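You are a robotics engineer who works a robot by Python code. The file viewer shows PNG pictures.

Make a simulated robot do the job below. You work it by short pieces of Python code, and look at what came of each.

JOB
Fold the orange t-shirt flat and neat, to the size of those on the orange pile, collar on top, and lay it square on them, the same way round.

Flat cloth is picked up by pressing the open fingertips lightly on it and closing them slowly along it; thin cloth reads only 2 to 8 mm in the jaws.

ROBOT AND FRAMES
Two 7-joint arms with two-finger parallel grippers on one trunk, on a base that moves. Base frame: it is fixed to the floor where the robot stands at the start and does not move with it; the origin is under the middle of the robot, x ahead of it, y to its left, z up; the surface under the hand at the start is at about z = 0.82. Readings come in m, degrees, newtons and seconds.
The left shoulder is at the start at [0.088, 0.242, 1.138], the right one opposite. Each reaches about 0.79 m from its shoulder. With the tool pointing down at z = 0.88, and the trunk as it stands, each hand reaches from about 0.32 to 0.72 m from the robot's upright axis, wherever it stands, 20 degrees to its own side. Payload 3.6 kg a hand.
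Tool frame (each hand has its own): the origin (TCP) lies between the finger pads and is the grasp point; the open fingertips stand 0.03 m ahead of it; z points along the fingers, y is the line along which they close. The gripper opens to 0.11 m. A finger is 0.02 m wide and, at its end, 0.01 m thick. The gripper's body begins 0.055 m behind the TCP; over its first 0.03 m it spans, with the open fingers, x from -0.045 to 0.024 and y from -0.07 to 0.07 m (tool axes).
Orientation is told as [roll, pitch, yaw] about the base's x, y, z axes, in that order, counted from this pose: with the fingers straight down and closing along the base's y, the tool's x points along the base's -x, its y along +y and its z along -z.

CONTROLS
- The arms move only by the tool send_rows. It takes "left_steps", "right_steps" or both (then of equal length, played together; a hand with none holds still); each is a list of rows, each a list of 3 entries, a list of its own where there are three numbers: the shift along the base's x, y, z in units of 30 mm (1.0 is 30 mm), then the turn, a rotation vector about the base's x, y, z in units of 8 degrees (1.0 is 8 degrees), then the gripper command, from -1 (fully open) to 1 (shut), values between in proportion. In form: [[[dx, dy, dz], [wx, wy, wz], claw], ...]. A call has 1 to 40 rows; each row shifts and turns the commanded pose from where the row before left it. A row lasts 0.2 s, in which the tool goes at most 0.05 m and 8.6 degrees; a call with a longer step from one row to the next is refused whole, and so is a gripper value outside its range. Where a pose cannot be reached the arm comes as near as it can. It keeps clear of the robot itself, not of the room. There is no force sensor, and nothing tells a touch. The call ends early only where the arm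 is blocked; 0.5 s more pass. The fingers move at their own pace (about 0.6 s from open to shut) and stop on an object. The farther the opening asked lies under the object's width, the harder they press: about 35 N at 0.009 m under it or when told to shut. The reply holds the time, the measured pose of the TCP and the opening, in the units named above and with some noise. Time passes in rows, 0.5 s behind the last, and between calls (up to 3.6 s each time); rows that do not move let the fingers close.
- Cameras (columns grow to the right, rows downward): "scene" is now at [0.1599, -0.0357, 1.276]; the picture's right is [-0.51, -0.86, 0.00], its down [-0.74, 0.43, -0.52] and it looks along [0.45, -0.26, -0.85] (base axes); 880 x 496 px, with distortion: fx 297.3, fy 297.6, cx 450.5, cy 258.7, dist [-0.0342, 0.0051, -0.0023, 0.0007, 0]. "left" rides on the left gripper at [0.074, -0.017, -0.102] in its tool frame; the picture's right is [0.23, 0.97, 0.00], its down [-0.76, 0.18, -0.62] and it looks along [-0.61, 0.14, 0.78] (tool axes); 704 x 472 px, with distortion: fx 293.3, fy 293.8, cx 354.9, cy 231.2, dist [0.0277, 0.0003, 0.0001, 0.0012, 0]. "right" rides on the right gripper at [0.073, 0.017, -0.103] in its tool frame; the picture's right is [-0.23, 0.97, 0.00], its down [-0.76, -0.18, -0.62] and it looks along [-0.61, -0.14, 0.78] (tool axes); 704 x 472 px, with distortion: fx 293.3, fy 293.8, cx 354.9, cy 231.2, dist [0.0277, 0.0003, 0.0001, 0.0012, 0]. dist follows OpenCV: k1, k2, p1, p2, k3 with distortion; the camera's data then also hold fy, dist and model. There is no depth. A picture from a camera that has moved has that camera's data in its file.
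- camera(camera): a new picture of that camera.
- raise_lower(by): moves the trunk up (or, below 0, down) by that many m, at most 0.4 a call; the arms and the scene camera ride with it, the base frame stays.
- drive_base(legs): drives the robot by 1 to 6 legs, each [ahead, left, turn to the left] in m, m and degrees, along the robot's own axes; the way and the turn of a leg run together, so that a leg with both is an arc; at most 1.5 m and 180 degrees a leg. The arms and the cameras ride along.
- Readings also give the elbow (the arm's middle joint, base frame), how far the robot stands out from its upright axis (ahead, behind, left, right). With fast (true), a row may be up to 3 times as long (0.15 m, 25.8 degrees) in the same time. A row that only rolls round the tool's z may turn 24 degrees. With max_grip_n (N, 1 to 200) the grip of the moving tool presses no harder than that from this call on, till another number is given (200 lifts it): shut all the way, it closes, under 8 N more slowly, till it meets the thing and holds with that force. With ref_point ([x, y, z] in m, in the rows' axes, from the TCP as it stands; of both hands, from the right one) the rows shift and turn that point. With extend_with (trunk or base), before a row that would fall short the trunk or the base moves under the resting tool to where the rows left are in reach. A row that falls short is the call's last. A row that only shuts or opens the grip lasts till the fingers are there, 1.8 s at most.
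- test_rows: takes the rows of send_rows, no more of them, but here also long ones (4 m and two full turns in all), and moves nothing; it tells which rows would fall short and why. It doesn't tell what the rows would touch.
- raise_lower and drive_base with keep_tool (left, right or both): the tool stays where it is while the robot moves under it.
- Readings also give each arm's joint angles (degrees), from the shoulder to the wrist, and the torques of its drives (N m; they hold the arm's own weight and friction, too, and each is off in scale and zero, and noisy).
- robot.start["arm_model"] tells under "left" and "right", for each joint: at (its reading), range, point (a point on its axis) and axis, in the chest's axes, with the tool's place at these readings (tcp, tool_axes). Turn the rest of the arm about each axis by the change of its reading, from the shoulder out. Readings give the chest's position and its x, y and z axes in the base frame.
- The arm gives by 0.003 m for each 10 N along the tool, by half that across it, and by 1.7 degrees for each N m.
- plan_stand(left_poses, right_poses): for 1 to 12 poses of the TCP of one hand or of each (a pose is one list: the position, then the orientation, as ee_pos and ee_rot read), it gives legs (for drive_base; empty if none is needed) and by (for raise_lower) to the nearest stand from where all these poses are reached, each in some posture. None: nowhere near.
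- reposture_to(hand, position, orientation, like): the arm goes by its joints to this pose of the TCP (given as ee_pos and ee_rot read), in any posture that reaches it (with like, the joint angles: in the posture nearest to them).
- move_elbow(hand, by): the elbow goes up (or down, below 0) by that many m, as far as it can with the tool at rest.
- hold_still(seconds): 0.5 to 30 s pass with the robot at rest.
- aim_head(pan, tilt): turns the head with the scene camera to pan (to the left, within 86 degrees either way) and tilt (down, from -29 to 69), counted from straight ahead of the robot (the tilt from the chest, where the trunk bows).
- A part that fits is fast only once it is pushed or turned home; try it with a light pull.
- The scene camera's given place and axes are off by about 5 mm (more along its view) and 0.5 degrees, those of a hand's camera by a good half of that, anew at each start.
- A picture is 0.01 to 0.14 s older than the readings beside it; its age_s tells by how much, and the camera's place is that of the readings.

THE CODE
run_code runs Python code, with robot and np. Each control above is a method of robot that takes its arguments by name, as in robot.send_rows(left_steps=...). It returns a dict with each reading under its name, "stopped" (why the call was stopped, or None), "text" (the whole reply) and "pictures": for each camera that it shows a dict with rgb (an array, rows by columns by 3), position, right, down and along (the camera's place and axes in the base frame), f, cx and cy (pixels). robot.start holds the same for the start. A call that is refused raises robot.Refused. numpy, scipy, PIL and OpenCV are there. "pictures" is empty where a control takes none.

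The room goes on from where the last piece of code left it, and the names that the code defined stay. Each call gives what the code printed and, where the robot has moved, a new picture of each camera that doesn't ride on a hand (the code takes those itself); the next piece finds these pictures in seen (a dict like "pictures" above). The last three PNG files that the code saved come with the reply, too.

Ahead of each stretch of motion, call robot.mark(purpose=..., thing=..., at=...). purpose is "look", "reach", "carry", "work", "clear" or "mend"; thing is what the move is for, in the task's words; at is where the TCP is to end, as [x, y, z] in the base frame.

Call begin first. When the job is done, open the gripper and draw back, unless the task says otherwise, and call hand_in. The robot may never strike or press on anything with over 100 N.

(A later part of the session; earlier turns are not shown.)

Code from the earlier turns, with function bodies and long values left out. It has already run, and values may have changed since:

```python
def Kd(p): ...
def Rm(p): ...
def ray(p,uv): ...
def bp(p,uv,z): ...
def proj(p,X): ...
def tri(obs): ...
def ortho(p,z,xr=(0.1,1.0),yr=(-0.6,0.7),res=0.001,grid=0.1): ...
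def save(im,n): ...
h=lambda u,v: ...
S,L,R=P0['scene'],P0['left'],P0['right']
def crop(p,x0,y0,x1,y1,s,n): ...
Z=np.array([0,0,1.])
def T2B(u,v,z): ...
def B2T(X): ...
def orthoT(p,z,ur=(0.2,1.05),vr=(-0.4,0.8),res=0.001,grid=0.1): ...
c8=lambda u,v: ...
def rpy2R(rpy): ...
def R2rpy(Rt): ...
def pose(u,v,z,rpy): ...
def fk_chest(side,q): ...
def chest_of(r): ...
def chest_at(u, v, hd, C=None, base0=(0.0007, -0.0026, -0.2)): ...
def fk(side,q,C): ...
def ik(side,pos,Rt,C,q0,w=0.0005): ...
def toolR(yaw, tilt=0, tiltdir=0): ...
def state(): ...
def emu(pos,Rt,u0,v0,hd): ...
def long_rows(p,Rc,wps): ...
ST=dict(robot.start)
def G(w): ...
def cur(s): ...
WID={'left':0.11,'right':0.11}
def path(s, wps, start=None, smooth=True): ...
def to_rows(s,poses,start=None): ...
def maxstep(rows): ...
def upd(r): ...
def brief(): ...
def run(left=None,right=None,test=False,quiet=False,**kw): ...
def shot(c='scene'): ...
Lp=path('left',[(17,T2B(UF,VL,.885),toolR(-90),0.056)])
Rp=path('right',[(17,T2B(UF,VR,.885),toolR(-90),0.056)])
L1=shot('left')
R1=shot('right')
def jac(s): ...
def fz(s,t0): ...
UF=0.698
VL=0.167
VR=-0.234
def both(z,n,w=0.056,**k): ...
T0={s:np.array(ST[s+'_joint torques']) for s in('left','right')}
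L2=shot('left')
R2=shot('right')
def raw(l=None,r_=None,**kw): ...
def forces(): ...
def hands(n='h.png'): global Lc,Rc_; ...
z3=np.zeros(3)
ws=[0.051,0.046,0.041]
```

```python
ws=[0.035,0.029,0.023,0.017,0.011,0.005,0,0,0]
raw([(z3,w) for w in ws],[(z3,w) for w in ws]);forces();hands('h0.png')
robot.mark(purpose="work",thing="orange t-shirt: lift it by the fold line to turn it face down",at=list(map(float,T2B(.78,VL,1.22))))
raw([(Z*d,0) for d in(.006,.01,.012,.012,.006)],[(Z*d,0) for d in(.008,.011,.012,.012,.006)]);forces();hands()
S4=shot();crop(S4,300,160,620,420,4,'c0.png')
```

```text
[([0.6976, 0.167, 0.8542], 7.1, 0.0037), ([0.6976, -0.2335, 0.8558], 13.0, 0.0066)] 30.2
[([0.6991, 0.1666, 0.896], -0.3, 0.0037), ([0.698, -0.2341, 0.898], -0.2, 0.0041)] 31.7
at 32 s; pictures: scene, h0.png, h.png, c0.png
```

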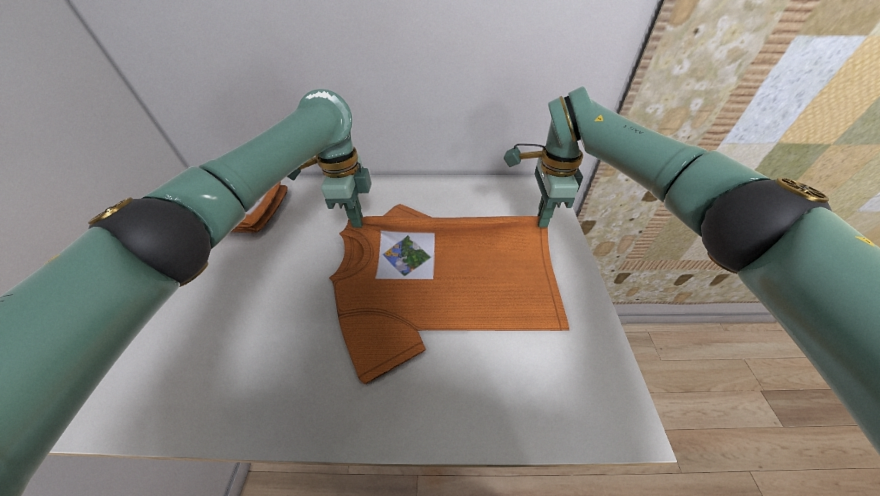

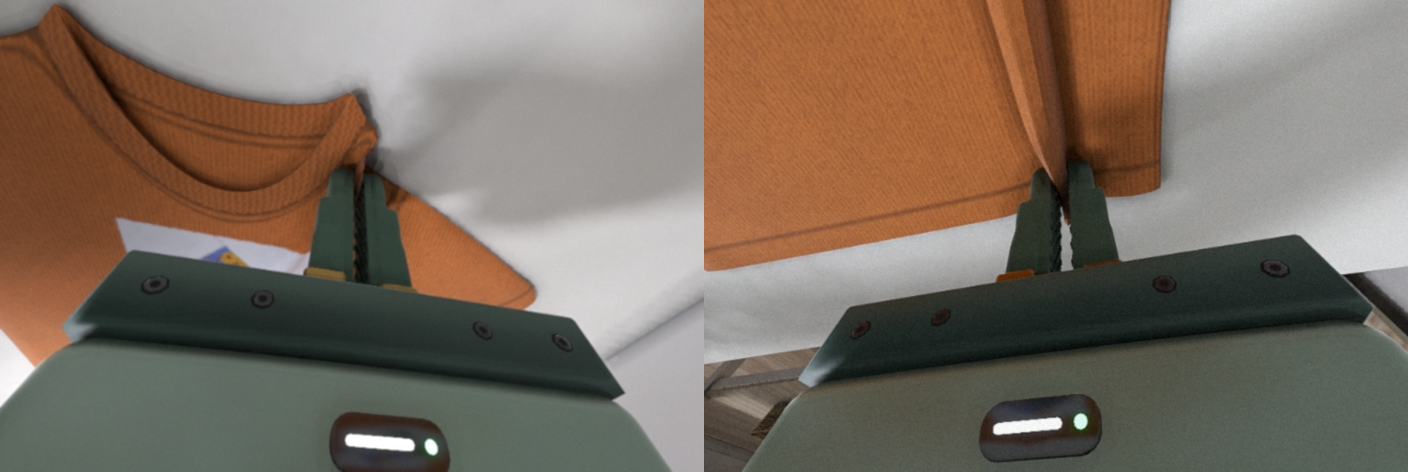

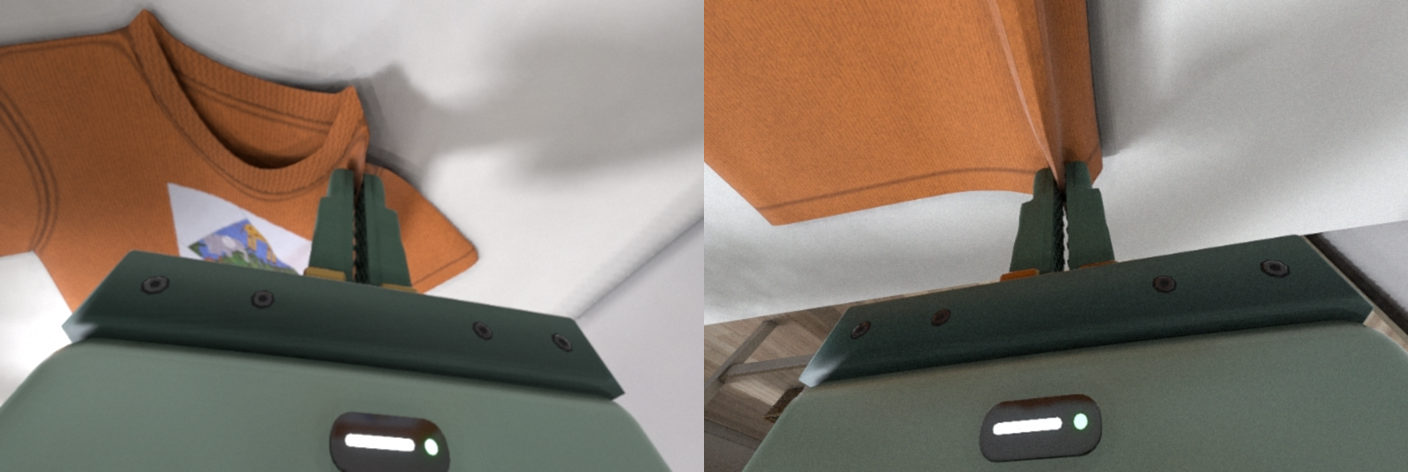

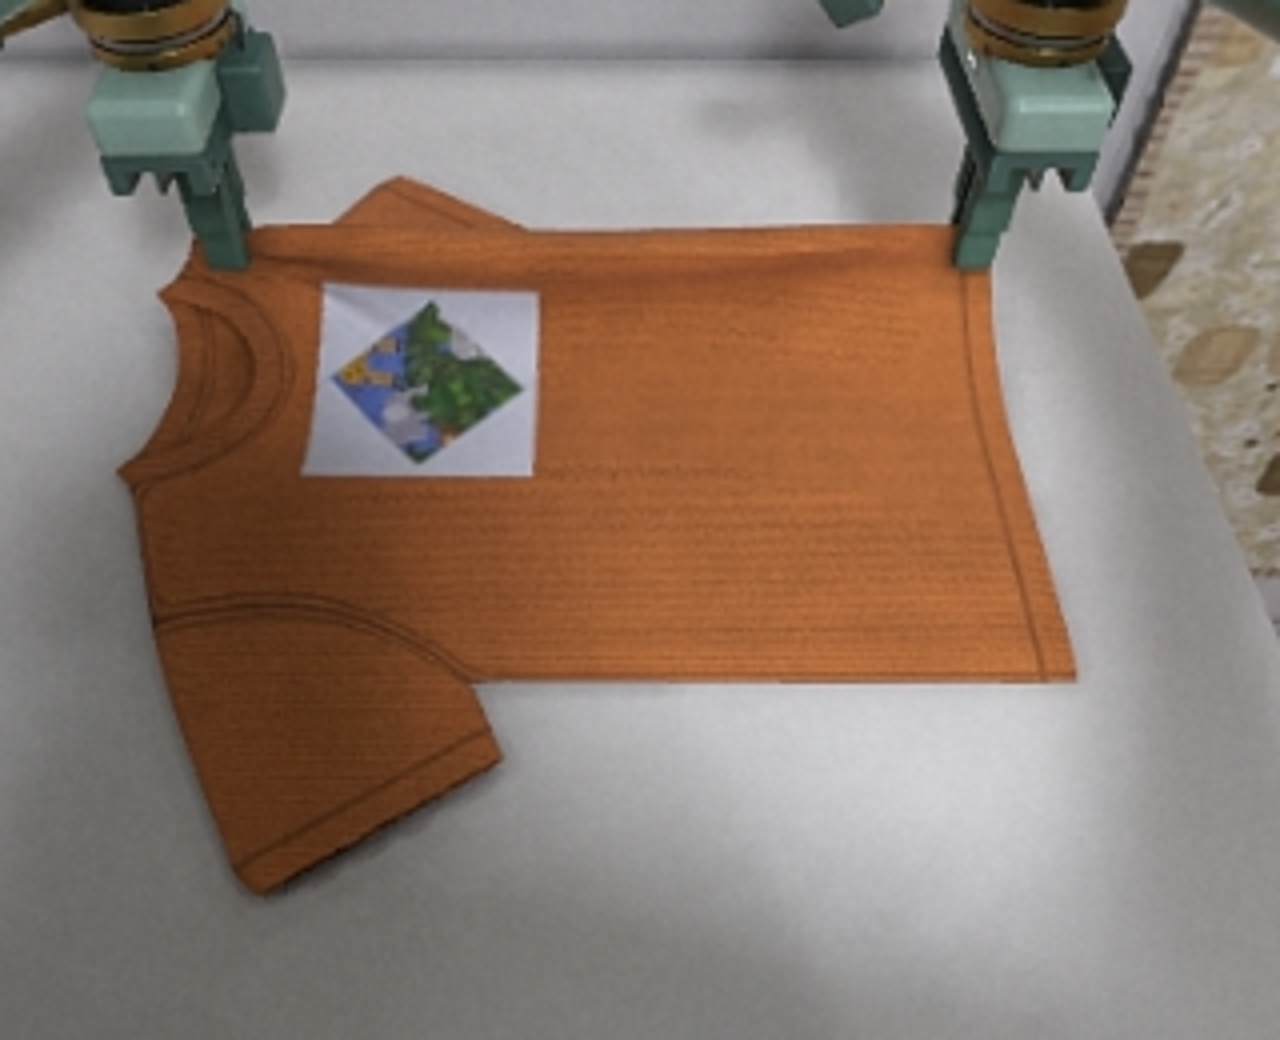

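```python
CMD={s:(np.array(ST[s+'_ee_pos'],float),rpy2R(ST[s+'_ee_rot'])) for s in('left','right')}
def cur(s): return CMD[s]
def sync(*ss):
    for s in ss or('left','right'): CMD[s]=(np.array(ST[s+'_ee_pos'],float),rpy2R(ST[s+'_ee_rot']))
def run(left=None,right=None,test=False,quiet=False,**kw):
    a={}
    if left is not None: a['left_steps']=to_rows('left',left)
    if right is not None: a['right_steps']=to_rows('right',right)
    if test:
        t=robot.test_rows(**a)['text'];print({k:tuple(map(float,maxstep(v))) for k,v in a.items()},t);return t.strip()=='every row is in reach'
    r=robot.send_rows(**a,**kw);upd(r)
    for s,p in(('left',left),('right',right)):
        if p is not None: WID[s]=p[-1][2];CMD[s]=(p[-1][0],p[-1][1])
    if not quiet: brief()
    if r['stopped']: print(r['text']);sync()
    return r
def pair(wps,vl,vr,yaw=-90,**k):
    return [path(s,[(n,T2B(u,v,z),toolR(yaw,t),w) for n,u,z,t,w in wps],**k) for s,v in(('left',vl),('right',vr))]
Lp,Rp=pair([(8,.715,1.05,12,0),(18,.775,1.225,35,0)],VL+.001,VR-.001)
if run(Lp,Rp,test=True):
    run(Lp,Rp);hands()
    S4=shot();crop(S4,280,40,640,340,4,'c0.png')
```

```text
{'left_steps': (0.0257, 3.06), 'right_steps': (0.0254, 3.06)} every row is in reach
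left uvz [0.7748 0.168  1.2253] rpy [35.1, 0.1, -105.4] w 0.0036 q [117.4, 10.0, -59.5, 33.2, 91.7, -107.1, -37.3] elb [0.421 0.236 1.24 ]
right uvz [ 0.7755 -0.2347  1.2244] rpy [35.2, -0.1, -105.2] w 0.0041 q [120.6, 10.9, -72.5, 32.7, -142.1, 102.1, -101.6] elb [ 0.417 -0.31   1.25 ]
t 36.7 stopped None
at 37 s; pictures: scene, h.png, c0.png
```

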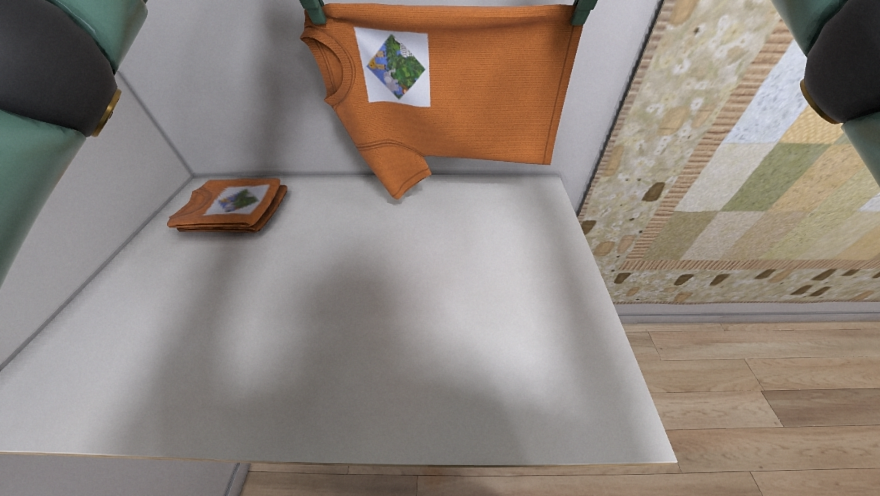

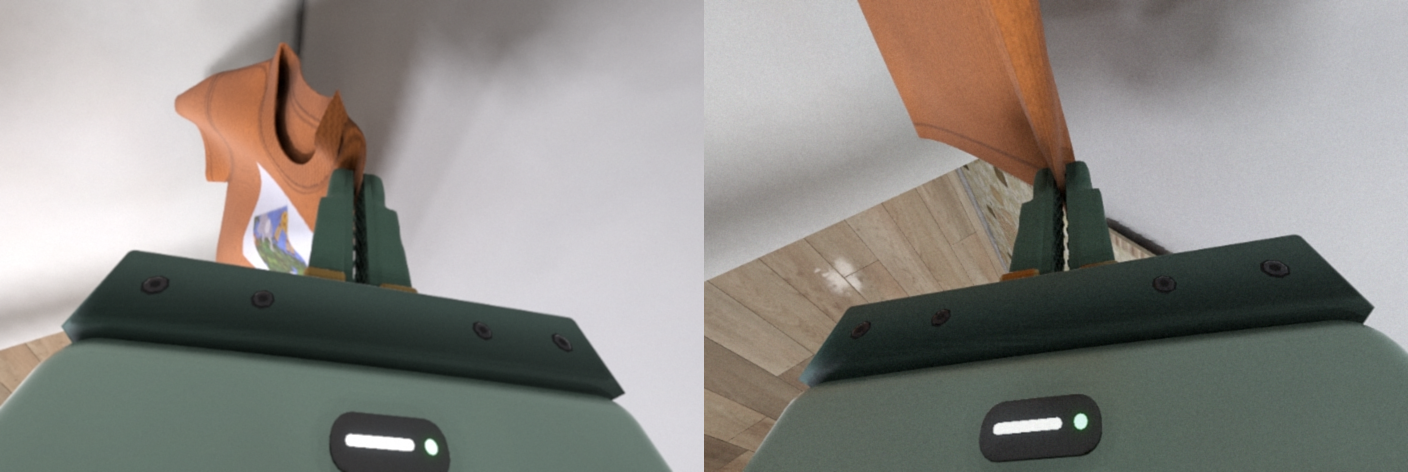

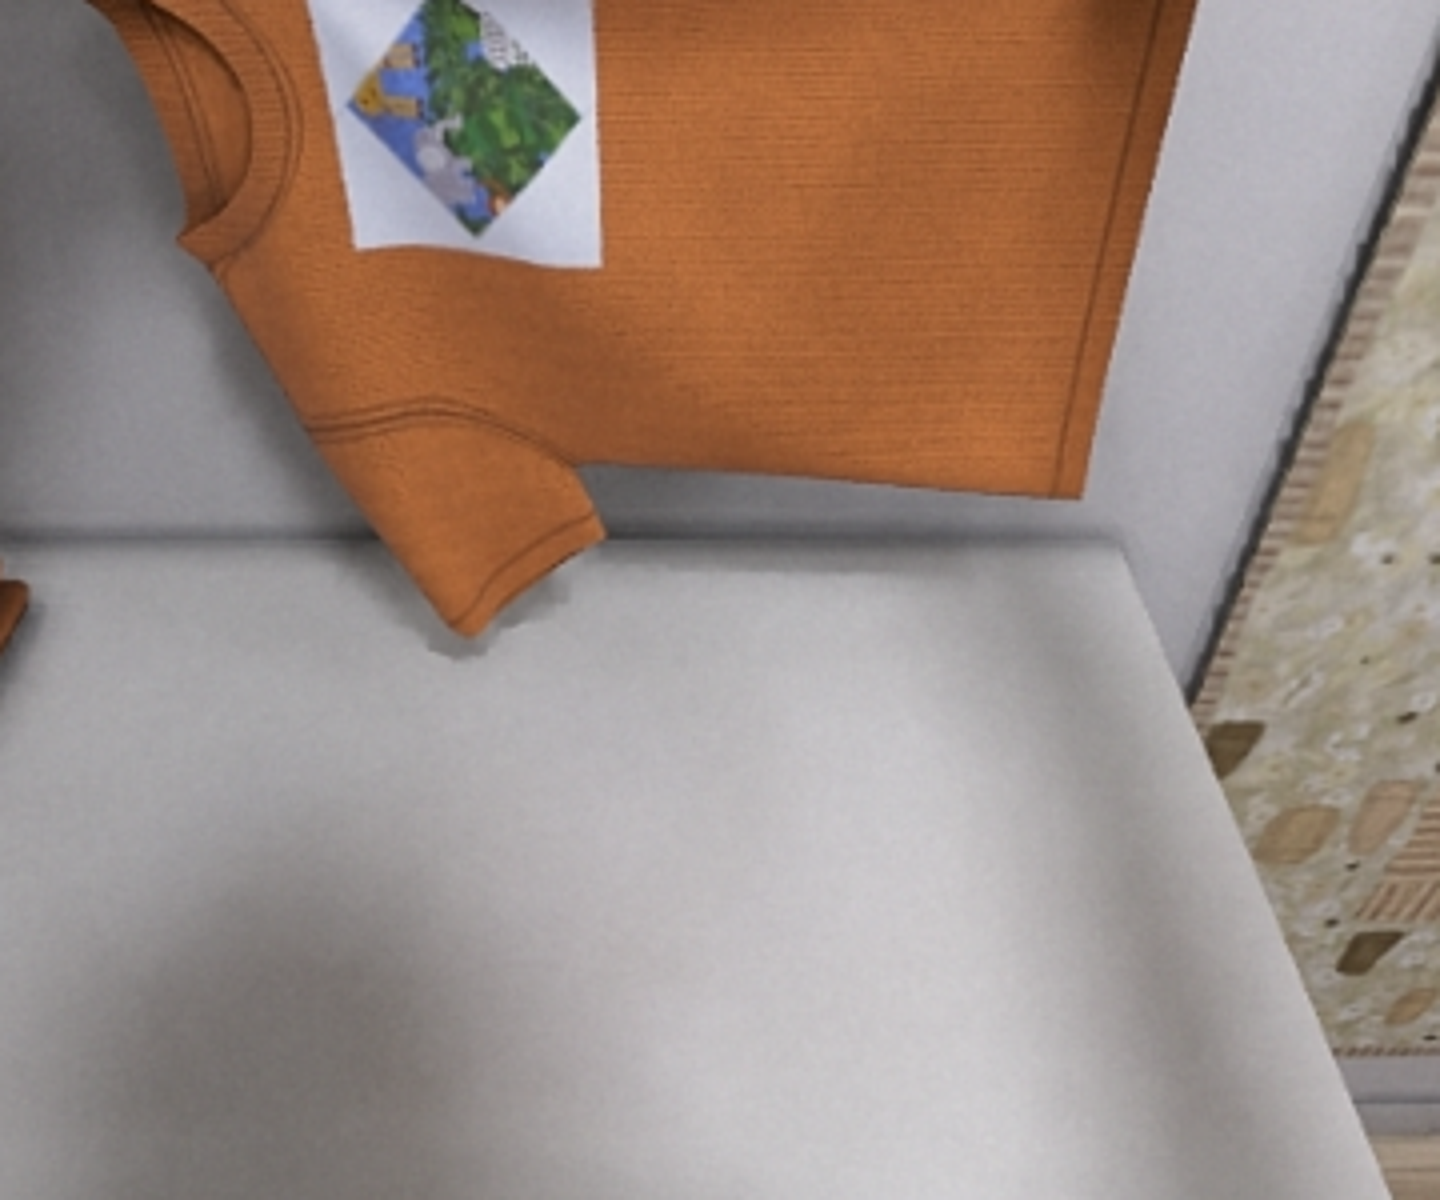

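```python
S5=shot();hands()
c4=lambda u,v,x0=280,y0=40:(x0+(u+.5)/4-.5,y0+(v+.5)/4-.5)
for k,o in {'tip':[(S4,c4(470,637)),(Lc,(175,103))],'sleeve low':[(S4,c4(606,537)),(Lc,(207,181))],'armpit':[(S4,c4(577,463)),(Lc,(228,182))],'collar':[(S4,c4(178,240)),(Lc,(283,43))],'hem':[(S4,c4(1082,497)),(Rc_,(919-704,137))]}.items():
    X,e=tri(o);print(k,B2T(X).round(3),e)
crop(Lc,130,20,430,290,4,'c0.png')
```

```text
tip [0.766 0.09  0.879] [np.float64(0.0037), np.float64(0.0037)]
sleeve low [0.781 0.011 0.933] [np.float64(0.0038), np.float64(0.0038)]
armpit [0.799 0.026 0.966] [np.float64(0.0046), np.float64(0.0046)]
collar [0.806 0.205 1.078] [np.float64(0.0023), np.float64(0.0023)]
hem [ 0.767 -0.241  0.969] [np.float64(0.0027), np.float64(0.0027)]
at 37 s; pictures: h.png, c0.png
```

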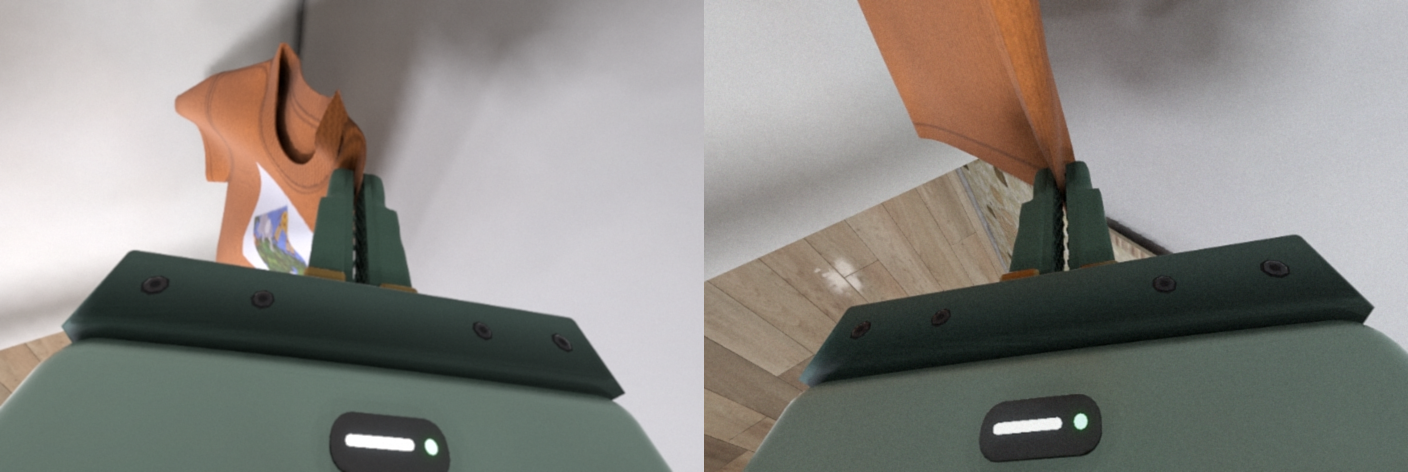

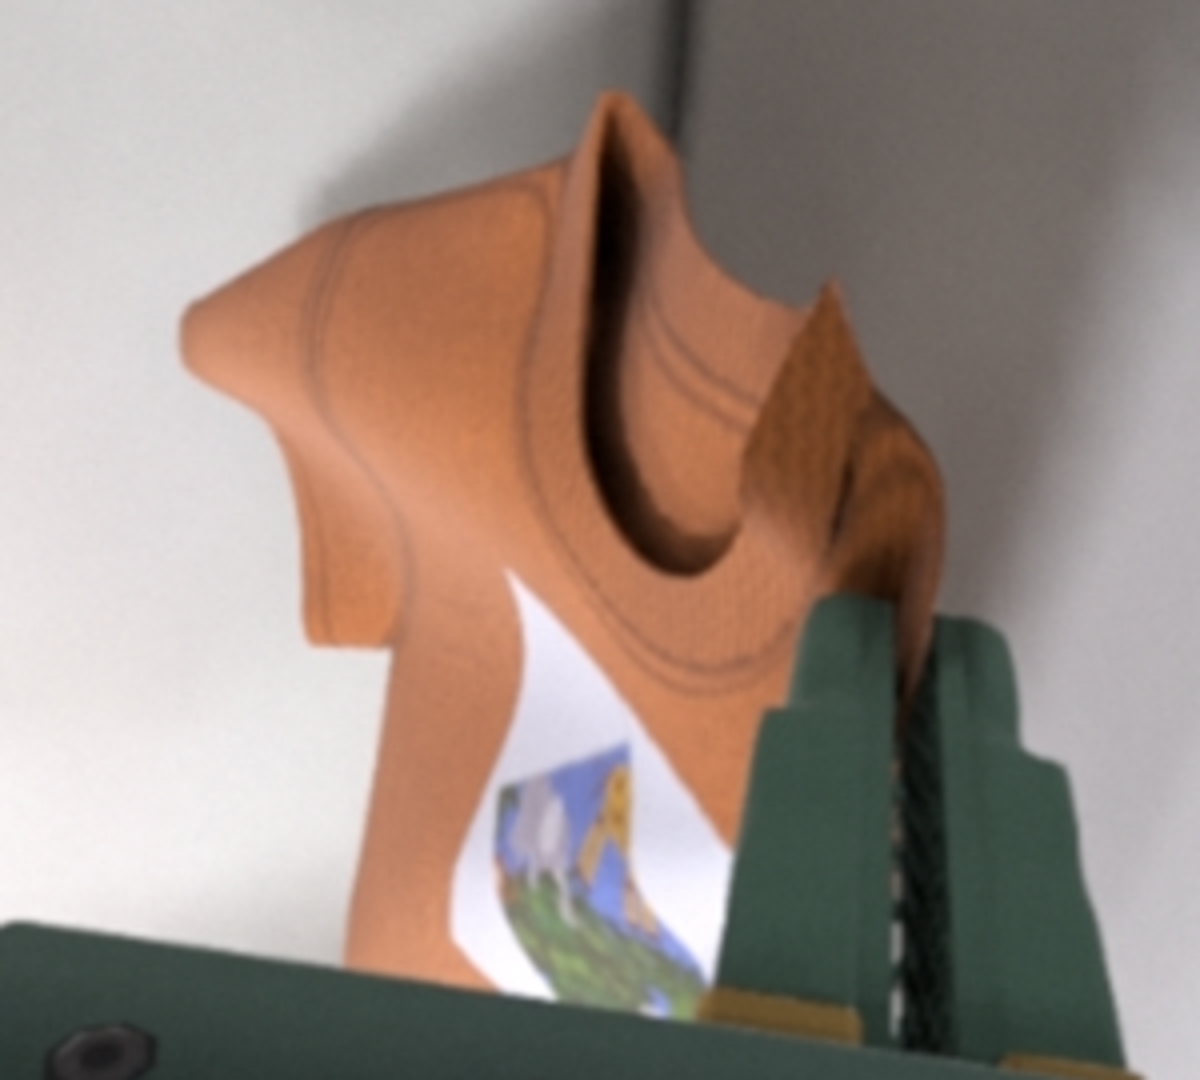

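```python
robot.mark(purpose="work",thing="orange t-shirt: lay it face down with the first side folded in",at=list(map(float,T2B(.41,VL,.862))))
Lp,Rp=pair([(3,.775,1.183,35,0),(6,.735,1.158,35,0),(9,.68,1.118,33,0),(13,.61,1.052,30,0)],VL+.001,VR-.001)
if run(Lp,Rp,test=True):
    run(Lp,Rp);hands()
    S4=shot();crop(S4,260,40,660,340,3,'c0.png')
```

```text
{'left_steps': (0.0316, 0.98), 'right_steps': (0.0316, 0.98)} every row is in reach
left uvz [0.6081 0.1681 1.0523] rpy [30.3, 0.2, -105.2] w 0.0036 q [97.3, 44.1, -70.2, 109.2, 103.4, -114.1, 7.9] elb [0.37  0.404 1.131]
right uvz [ 0.6102 -0.2346  1.0521] rpy [30.2, -0.1, -105.5] w 0.0041 q [101.7, 44.4, -75.9, 108.7, -147.2, 109.3, -63.4] elb [ 0.369 -0.475  1.147]
t 39.9 stopped None
at 40 s; pictures: scene, h.png, c0.png
```

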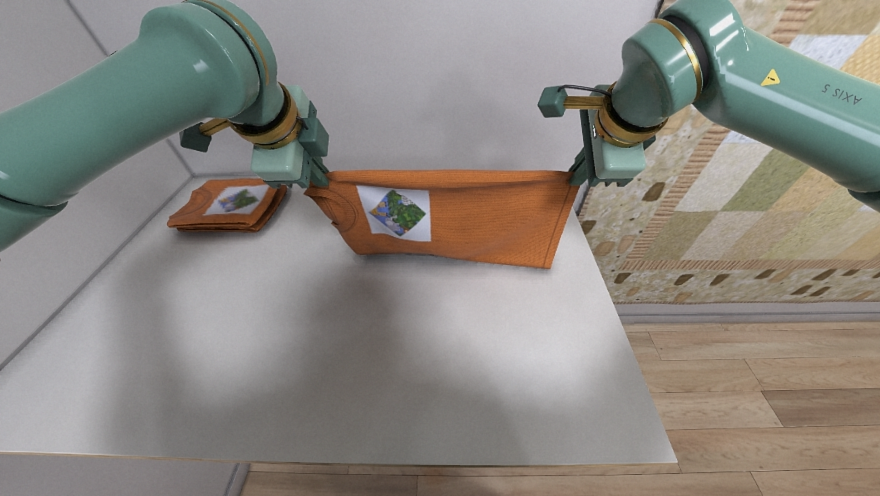

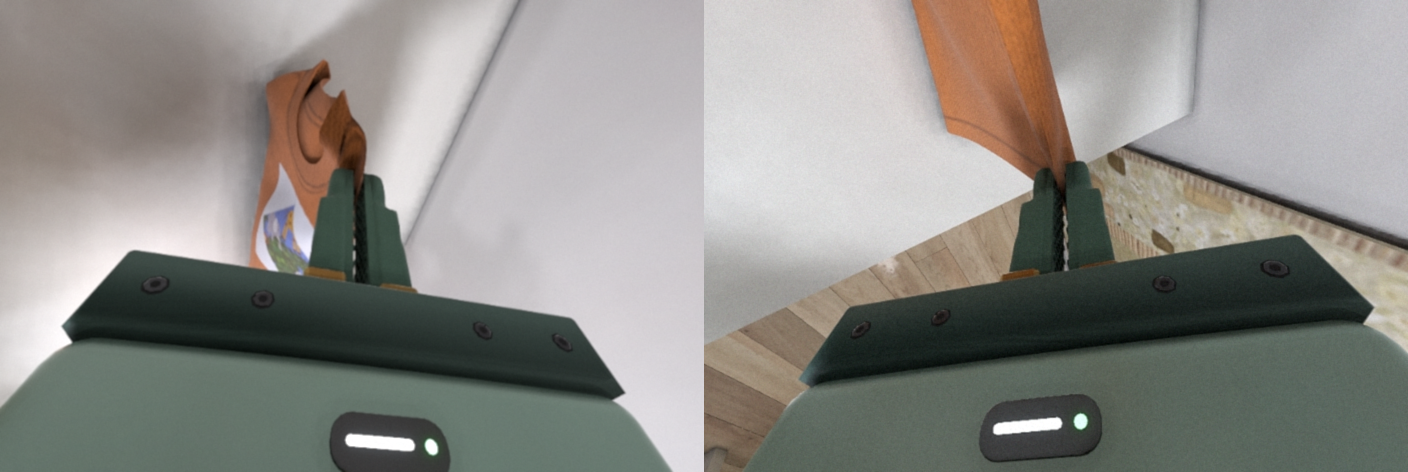

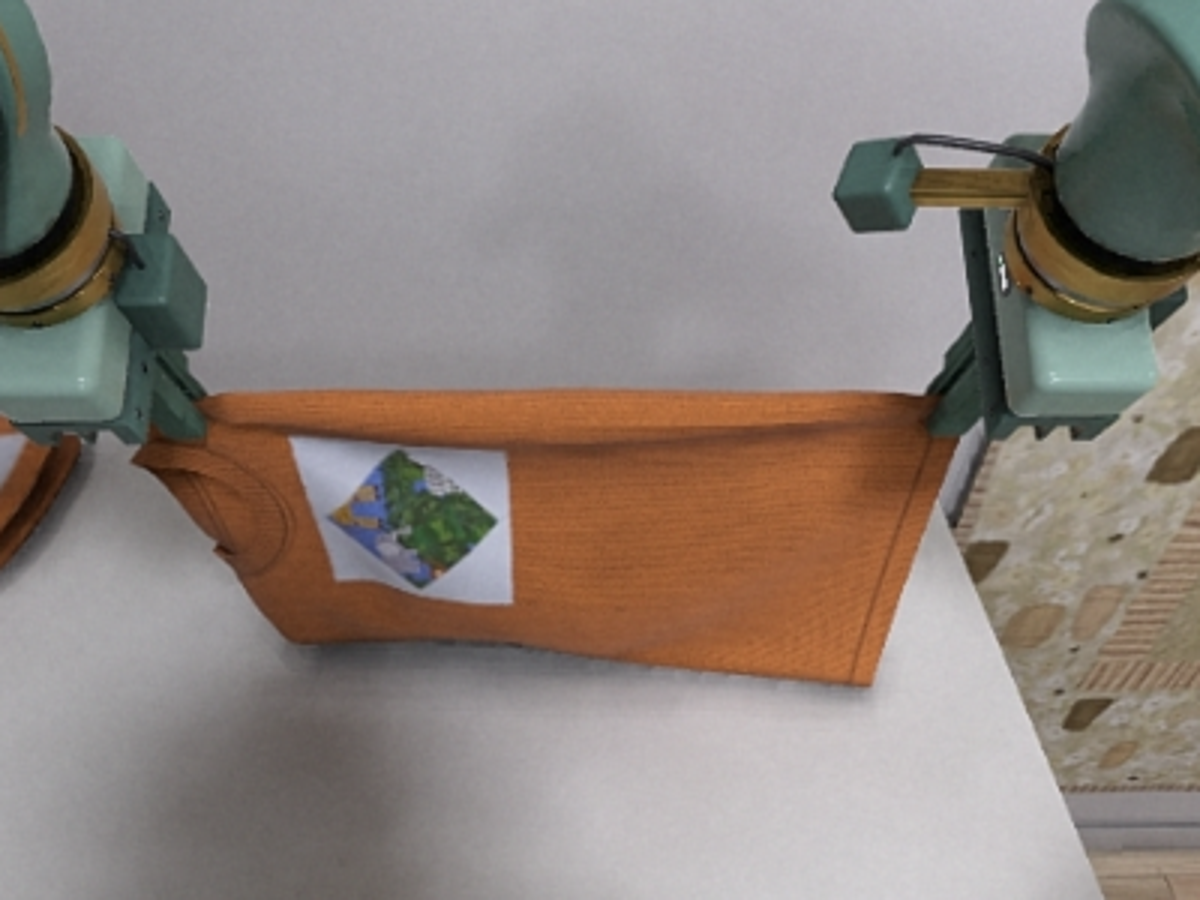

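```python
Lp,Rp=pair([(5,.535,.98,28,0),(10,.465,.905,24,0),(15,.412,.864,20,0)],VL+.001,VR-.001)
if run(Lp,Rp,test=True):
    run(Lp,Rp);hands()
    S4=shot();save(orthoT(S4,0.826,(0.25,0.95),(-0.35,0.35),0.0007,0.05),'os.png')
```

```text
{'left_steps': (0.0274, 1.06), 'right_steps': (0.0274, 1.06)} every row is in reach
left uvz [0.4121 0.1678 0.8639] rpy [20.0, -0.1, -105.2] w 0.0036 q [73.0, 57.2, -84.9, 143.7, 81.1, -108.8, 30.6] elb [0.298 0.454 1.049]
right uvz [ 0.4122 -0.235   0.8641] rpy [20.4, -0.1, -105.3] w 0.004 q [88.0, 56.0, -101.3, 143.8, -163.9, 100.7, -28.8] elb [ 0.318 -0.519  1.088]
t 44.6 stopped None
at 45 s; pictures: scene, h.png, os.png
```

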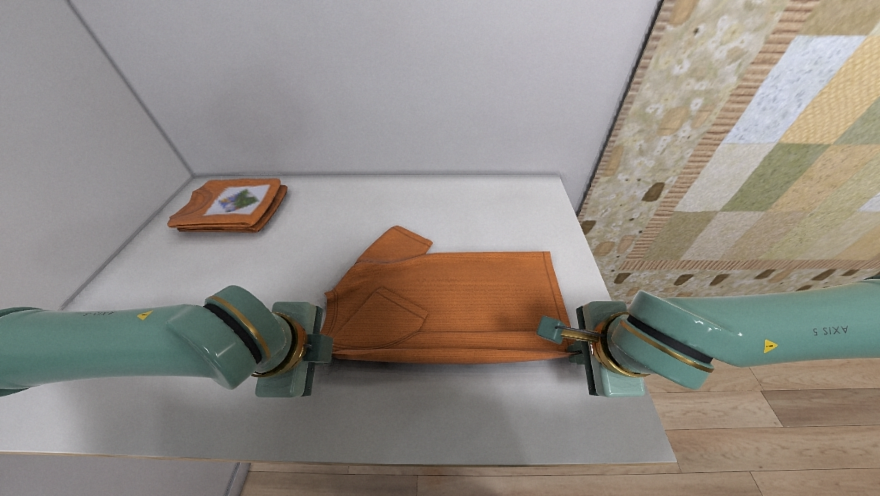

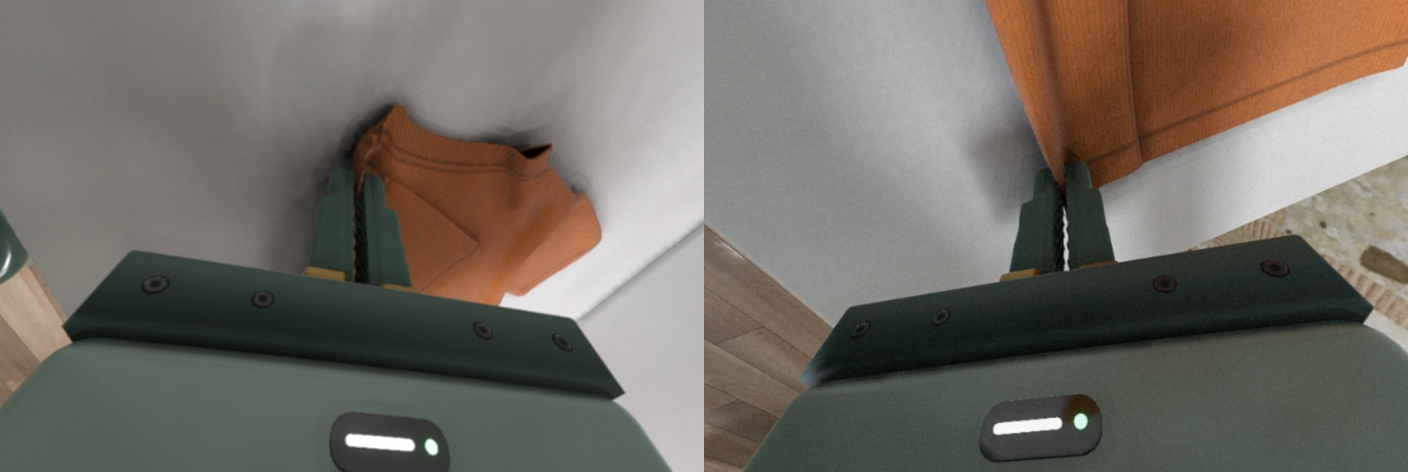

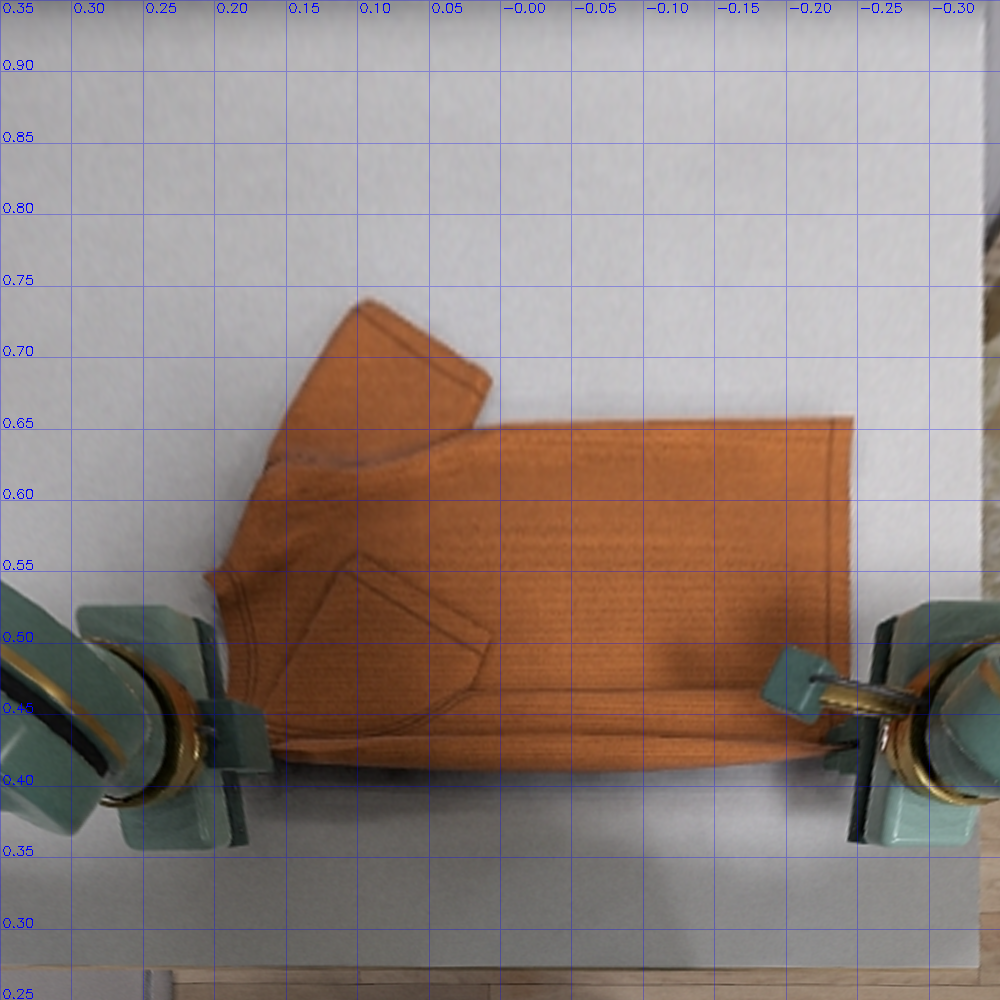

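```python
robot.mark(purpose="clear",thing="orange t-shirt: first fold",at=list(map(float,T2B(.41,VL,.915))))
Lp,Rp=pair([(2,.411,.866,19,0.022),(6,.408,.918,3,0.03)],VL+.001,VR-.001)
if run(Lp,Rp,test=True):
    run(Lp,Rp,quiet=True)
    robot.mark(purpose="reach",thing="orange t-shirt: far sleeve tip and far hem corner",at=list(map(float,T2B(.705,.088,.853))))
    Lp=path('left',[(6,T2B(.57,.125,.925),toolR(-90),.04),(12,T2B(.70,.088,.90),toolR(-90),.04)])
    Rp=path('right',[(6,T2B(.53,-.232,.925),toolR(-90),.04),(12,T2B(.628,-.23,.90),toolR(-90),.04)])
    if run(Lp,Rp,test=True):
        run(Lp,Rp);hands()
        S4=shot();save(orthoT(S4,0.826,(0.25,0.95),(-0.35,0.35),0.0007,0.05),'os.png')
        save(np.hstack([orthoT(Lc,0.826,(0.5,0.82),(-0.08,0.24),0.0005,0.05),orthoT(Rc_,0.826,(0.42,0.74),(-0.38,-0.06),0.0005,0.05)]),'oh.png')
```

```text
{'left_steps': (0.0178, 5.62), 'right_steps': (0.0178, 5.62)} every row is in reach
{'left_steps': (0.0369, 0.65), 'right_steps': (0.0269, 0.65)} every row is in reach
left uvz [0.6986 0.0883 0.9002] rpy [-0.1, 0.1, -105.3] w 0.0396 q [90.9, 5.9, -72.9, 38.3, 107.8, -112.2, -22.7] elb [0.436 0.211 1.091]
right uvz [ 0.6284 -0.2303  0.8991] rpy [0.4, 0.0, -105.2] w 0.04 q [97.7, 31.7, -93.5, 77.6, -123.2, 101.1, -75.4] elb [ 0.406 -0.416  1.12 ]
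t 50.1 stopped None
at 50 s; pictures: scene, h.png, os.png, oh.png
```

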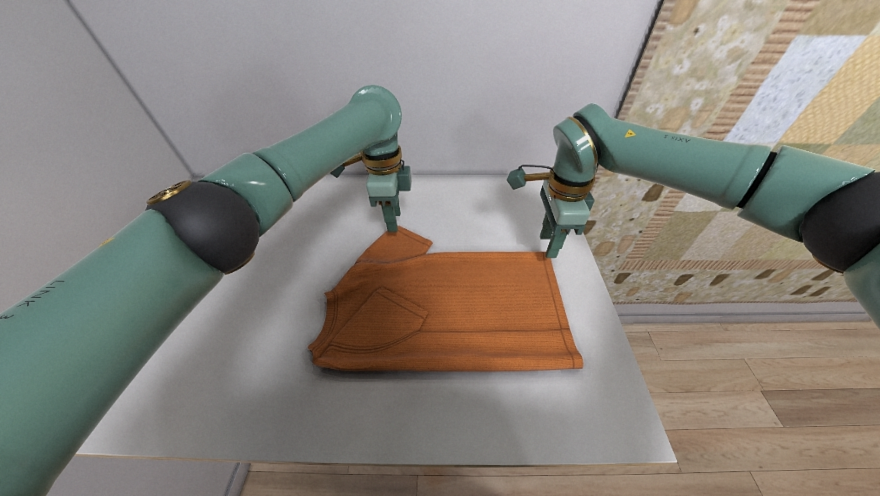

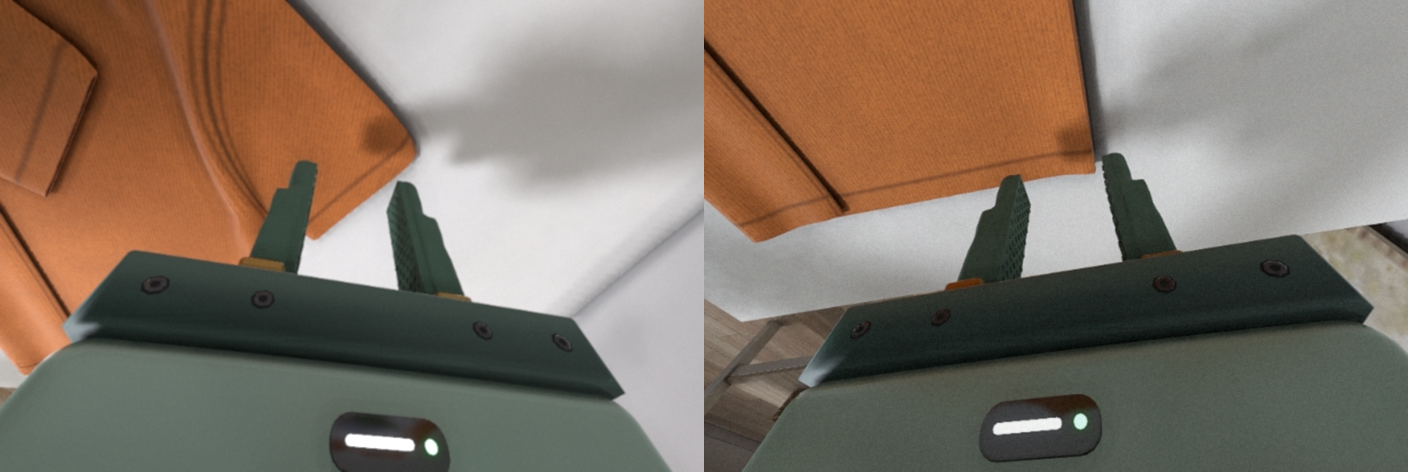

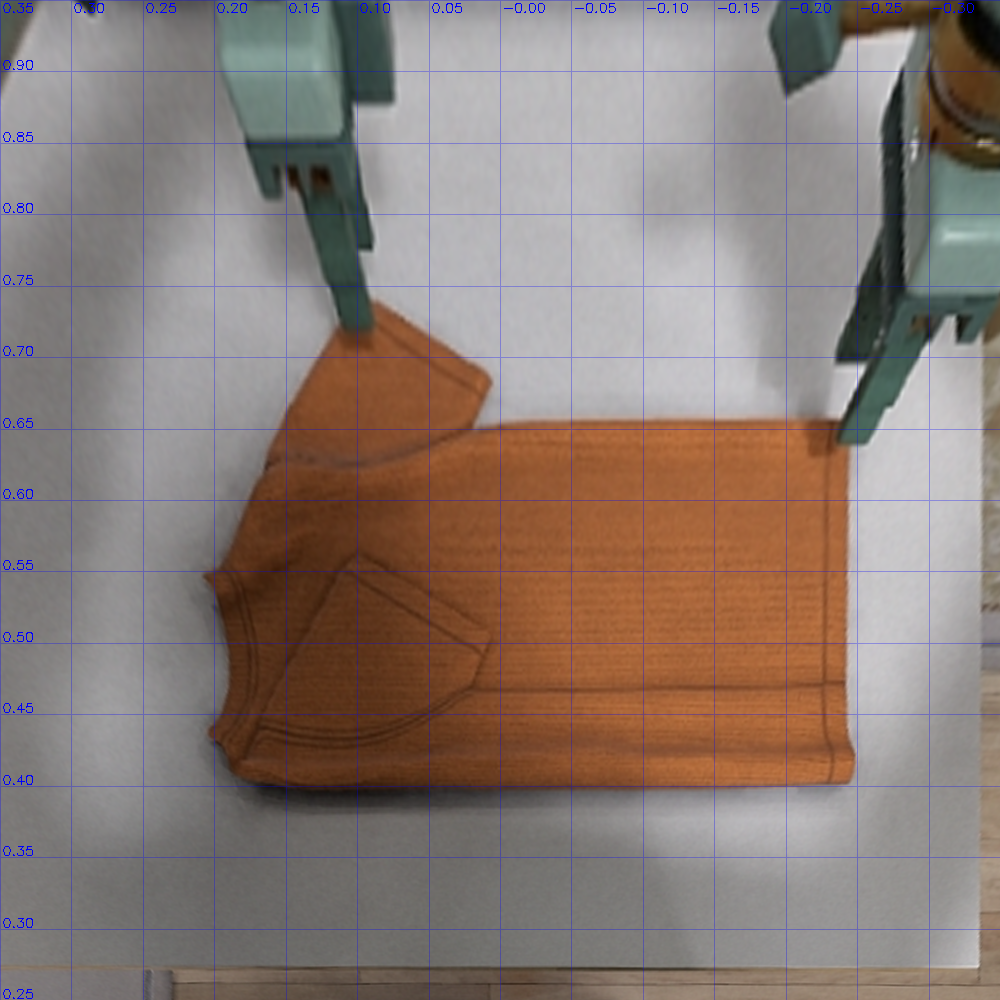

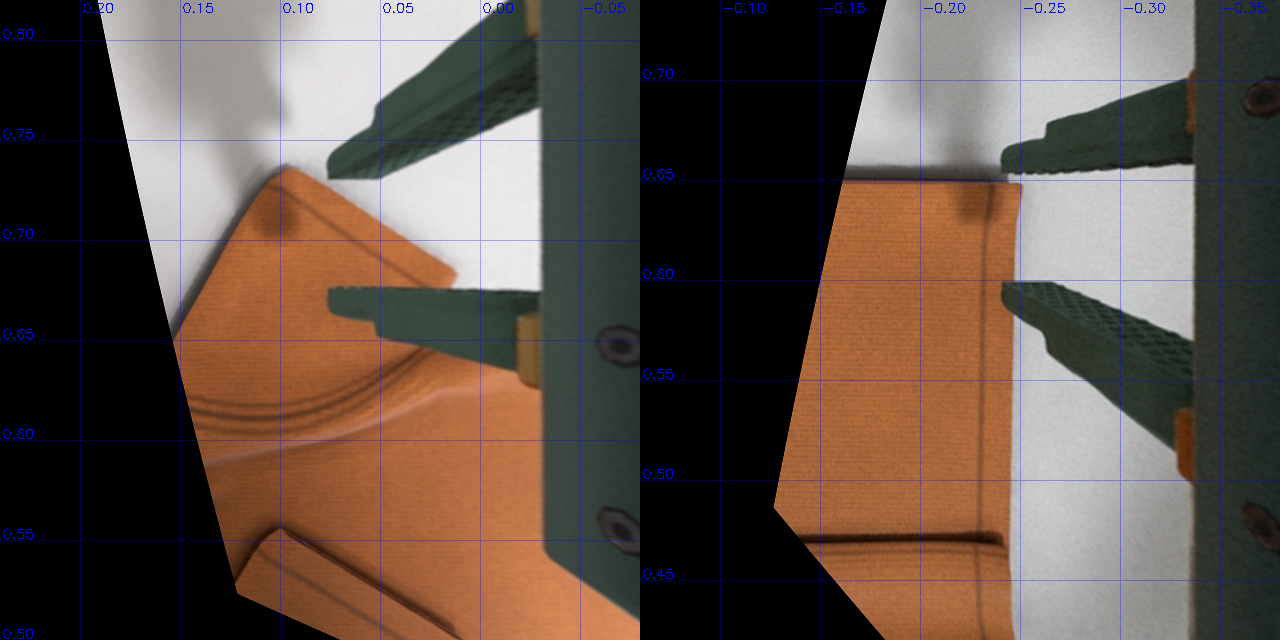

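```python
PL=np.array([.704,.094]);PR=np.array([.622,-.234])
run(path('left',[(5,T2B(*PL,.860),toolR(-90),.04)]),path('right',[(5,T2B(*PR,.861),toolR(-90),.036)]),quiet=True)
T0={s:np.array(ST[s+'_joint torques']) for s in('left','right')}
run(path('left',[(2,T2B(*PL,.851),toolR(-90),.04)]),path('right',[(2,T2B(*PR,.852),toolR(-90),.036)]),quiet=True);forces();hands('h0.png')
ok=all(4<fz(s,T0[s])<25 for s in('left','right'))
if ok:
    run(path('left',[(7,T2B(PL[0]-.018,PL[1],.851),toolR(-90),.0),(9,T2B(PL[0]-.018,PL[1],.851),toolR(-90),0)],smooth=False),
        path('right',[(7,T2B(PR[0]-.016,PR[1],.852),toolR(-90),.0),(9,T2B(PR[0]-.016,PR[1],.852),toolR(-90),0)],smooth=False),quiet=True);forces();hands()
```

```text
[([0.7027, 0.0947, 0.8543], 6.1, 0.0396), ([0.6219, -0.2342, 0.8561], 9.4, 0.0359)] 52.4
[([0.6857, 0.0943, 0.8543], 5.5, 0.0046), ([0.6074, -0.2333, 0.8563], 12.4, 0.0022)] 54.2
at 54 s; pictures: scene, h0.png, h.png
```

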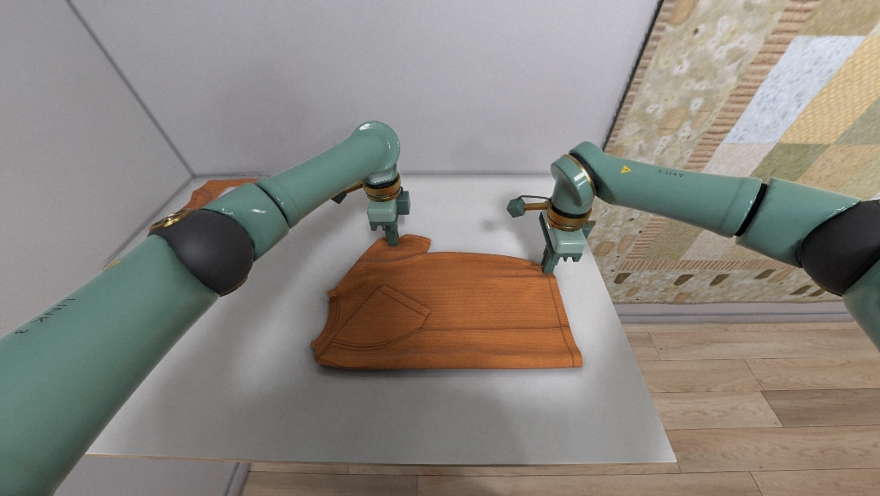

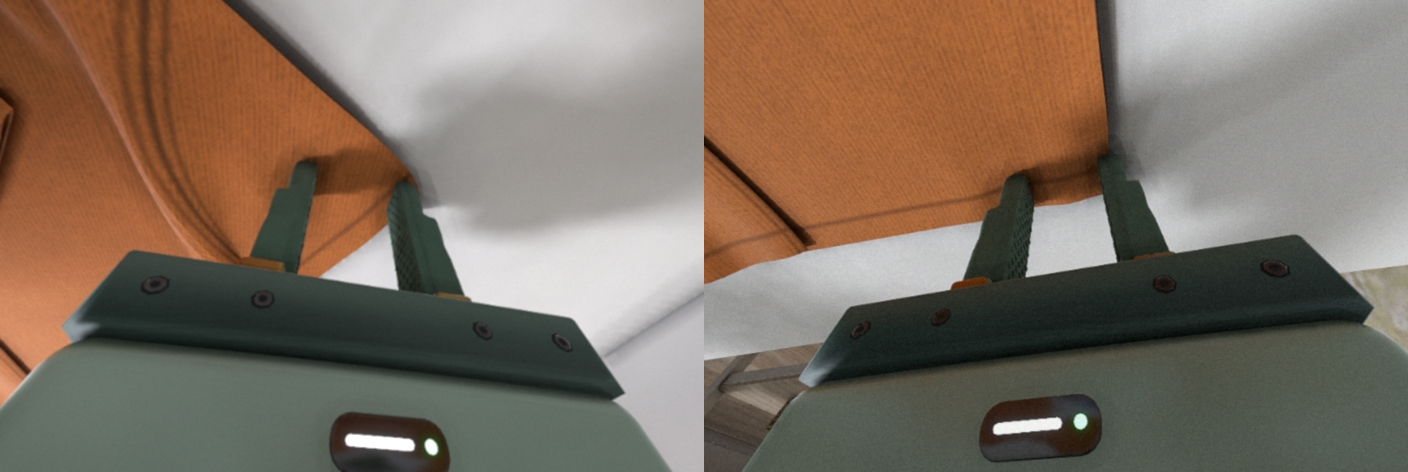

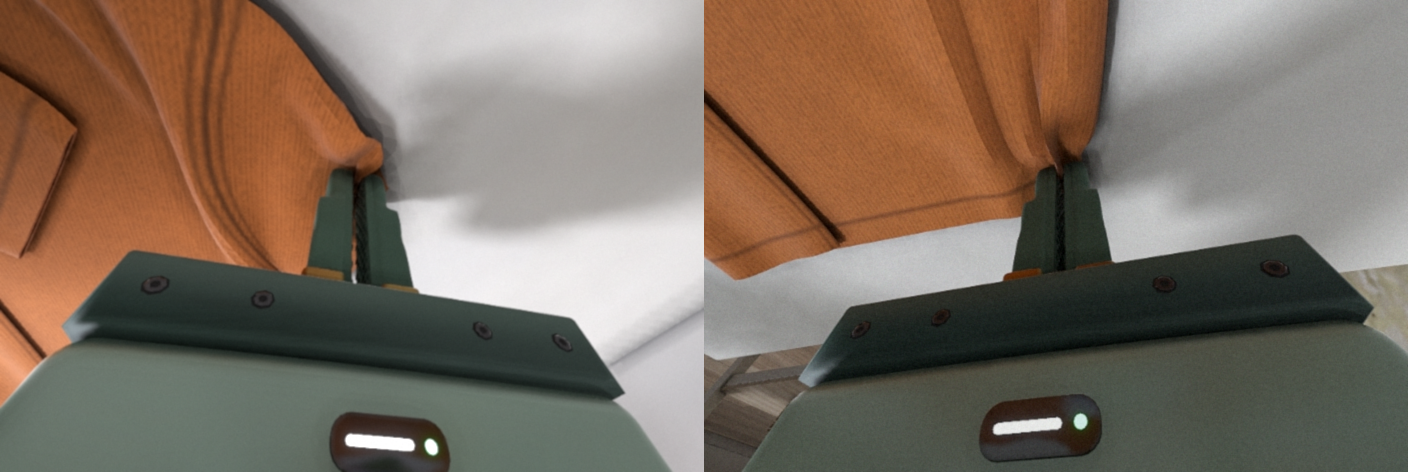

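```python
def tipw(n,u,v,z,Rt,w): return (n,T2B(u,v,z)-0.03*Rt[:,2],Rt,w)
robot.mark(purpose="work",thing="orange t-shirt: fold the far side and sleeve in",at=list(map(float,T2B(.46,.094,.872))))
Lp=path('left',[tipw(4,.674,.094,.875,toolR(-90,5),0),tipw(9,.60,.094,.932,toolR(-90,18),0)])
Rp=path('right',[tipw(4,.606,-.234,.845,toolR(-90,8),0),tipw(9,.588,-.234,.866,toolR(-90,26),0)])
def look(z=0.826,ur=(0.3,0.8),vr=(-0.33,0.3),res=0.0006):
    global Sc
    hands();Sc=shot();save(orthoT(Sc,z,ur,vr,res,0.05),'os.png')
if run(Lp,Rp,test=True):
    run(Lp,Rp);look()
```

```text
{'left_steps': (0.0262, 3.46), 'right_steps': (0.0087, 4.79)} every row is in reach
left uvz [0.5891 0.095  0.961 ] rpy [18.2, 0.3, -105.3] w 0.0046 q [91.4, 32.5, -76.9, 103.4, 104.2, -113.8, 15.1] elb [0.401 0.35  1.098]
right uvz [ 0.5753 -0.2338  0.8928] rpy [26.1, -0.4, -105.4] w 0.0022 q [93.0, 47.3, -94.1, 114.4, -150.5, 88.7, -43.3] elb [ 0.357 -0.487  1.103]
t 56.5 stopped None
at 57 s; pictures: scene, h.png, os.png
```

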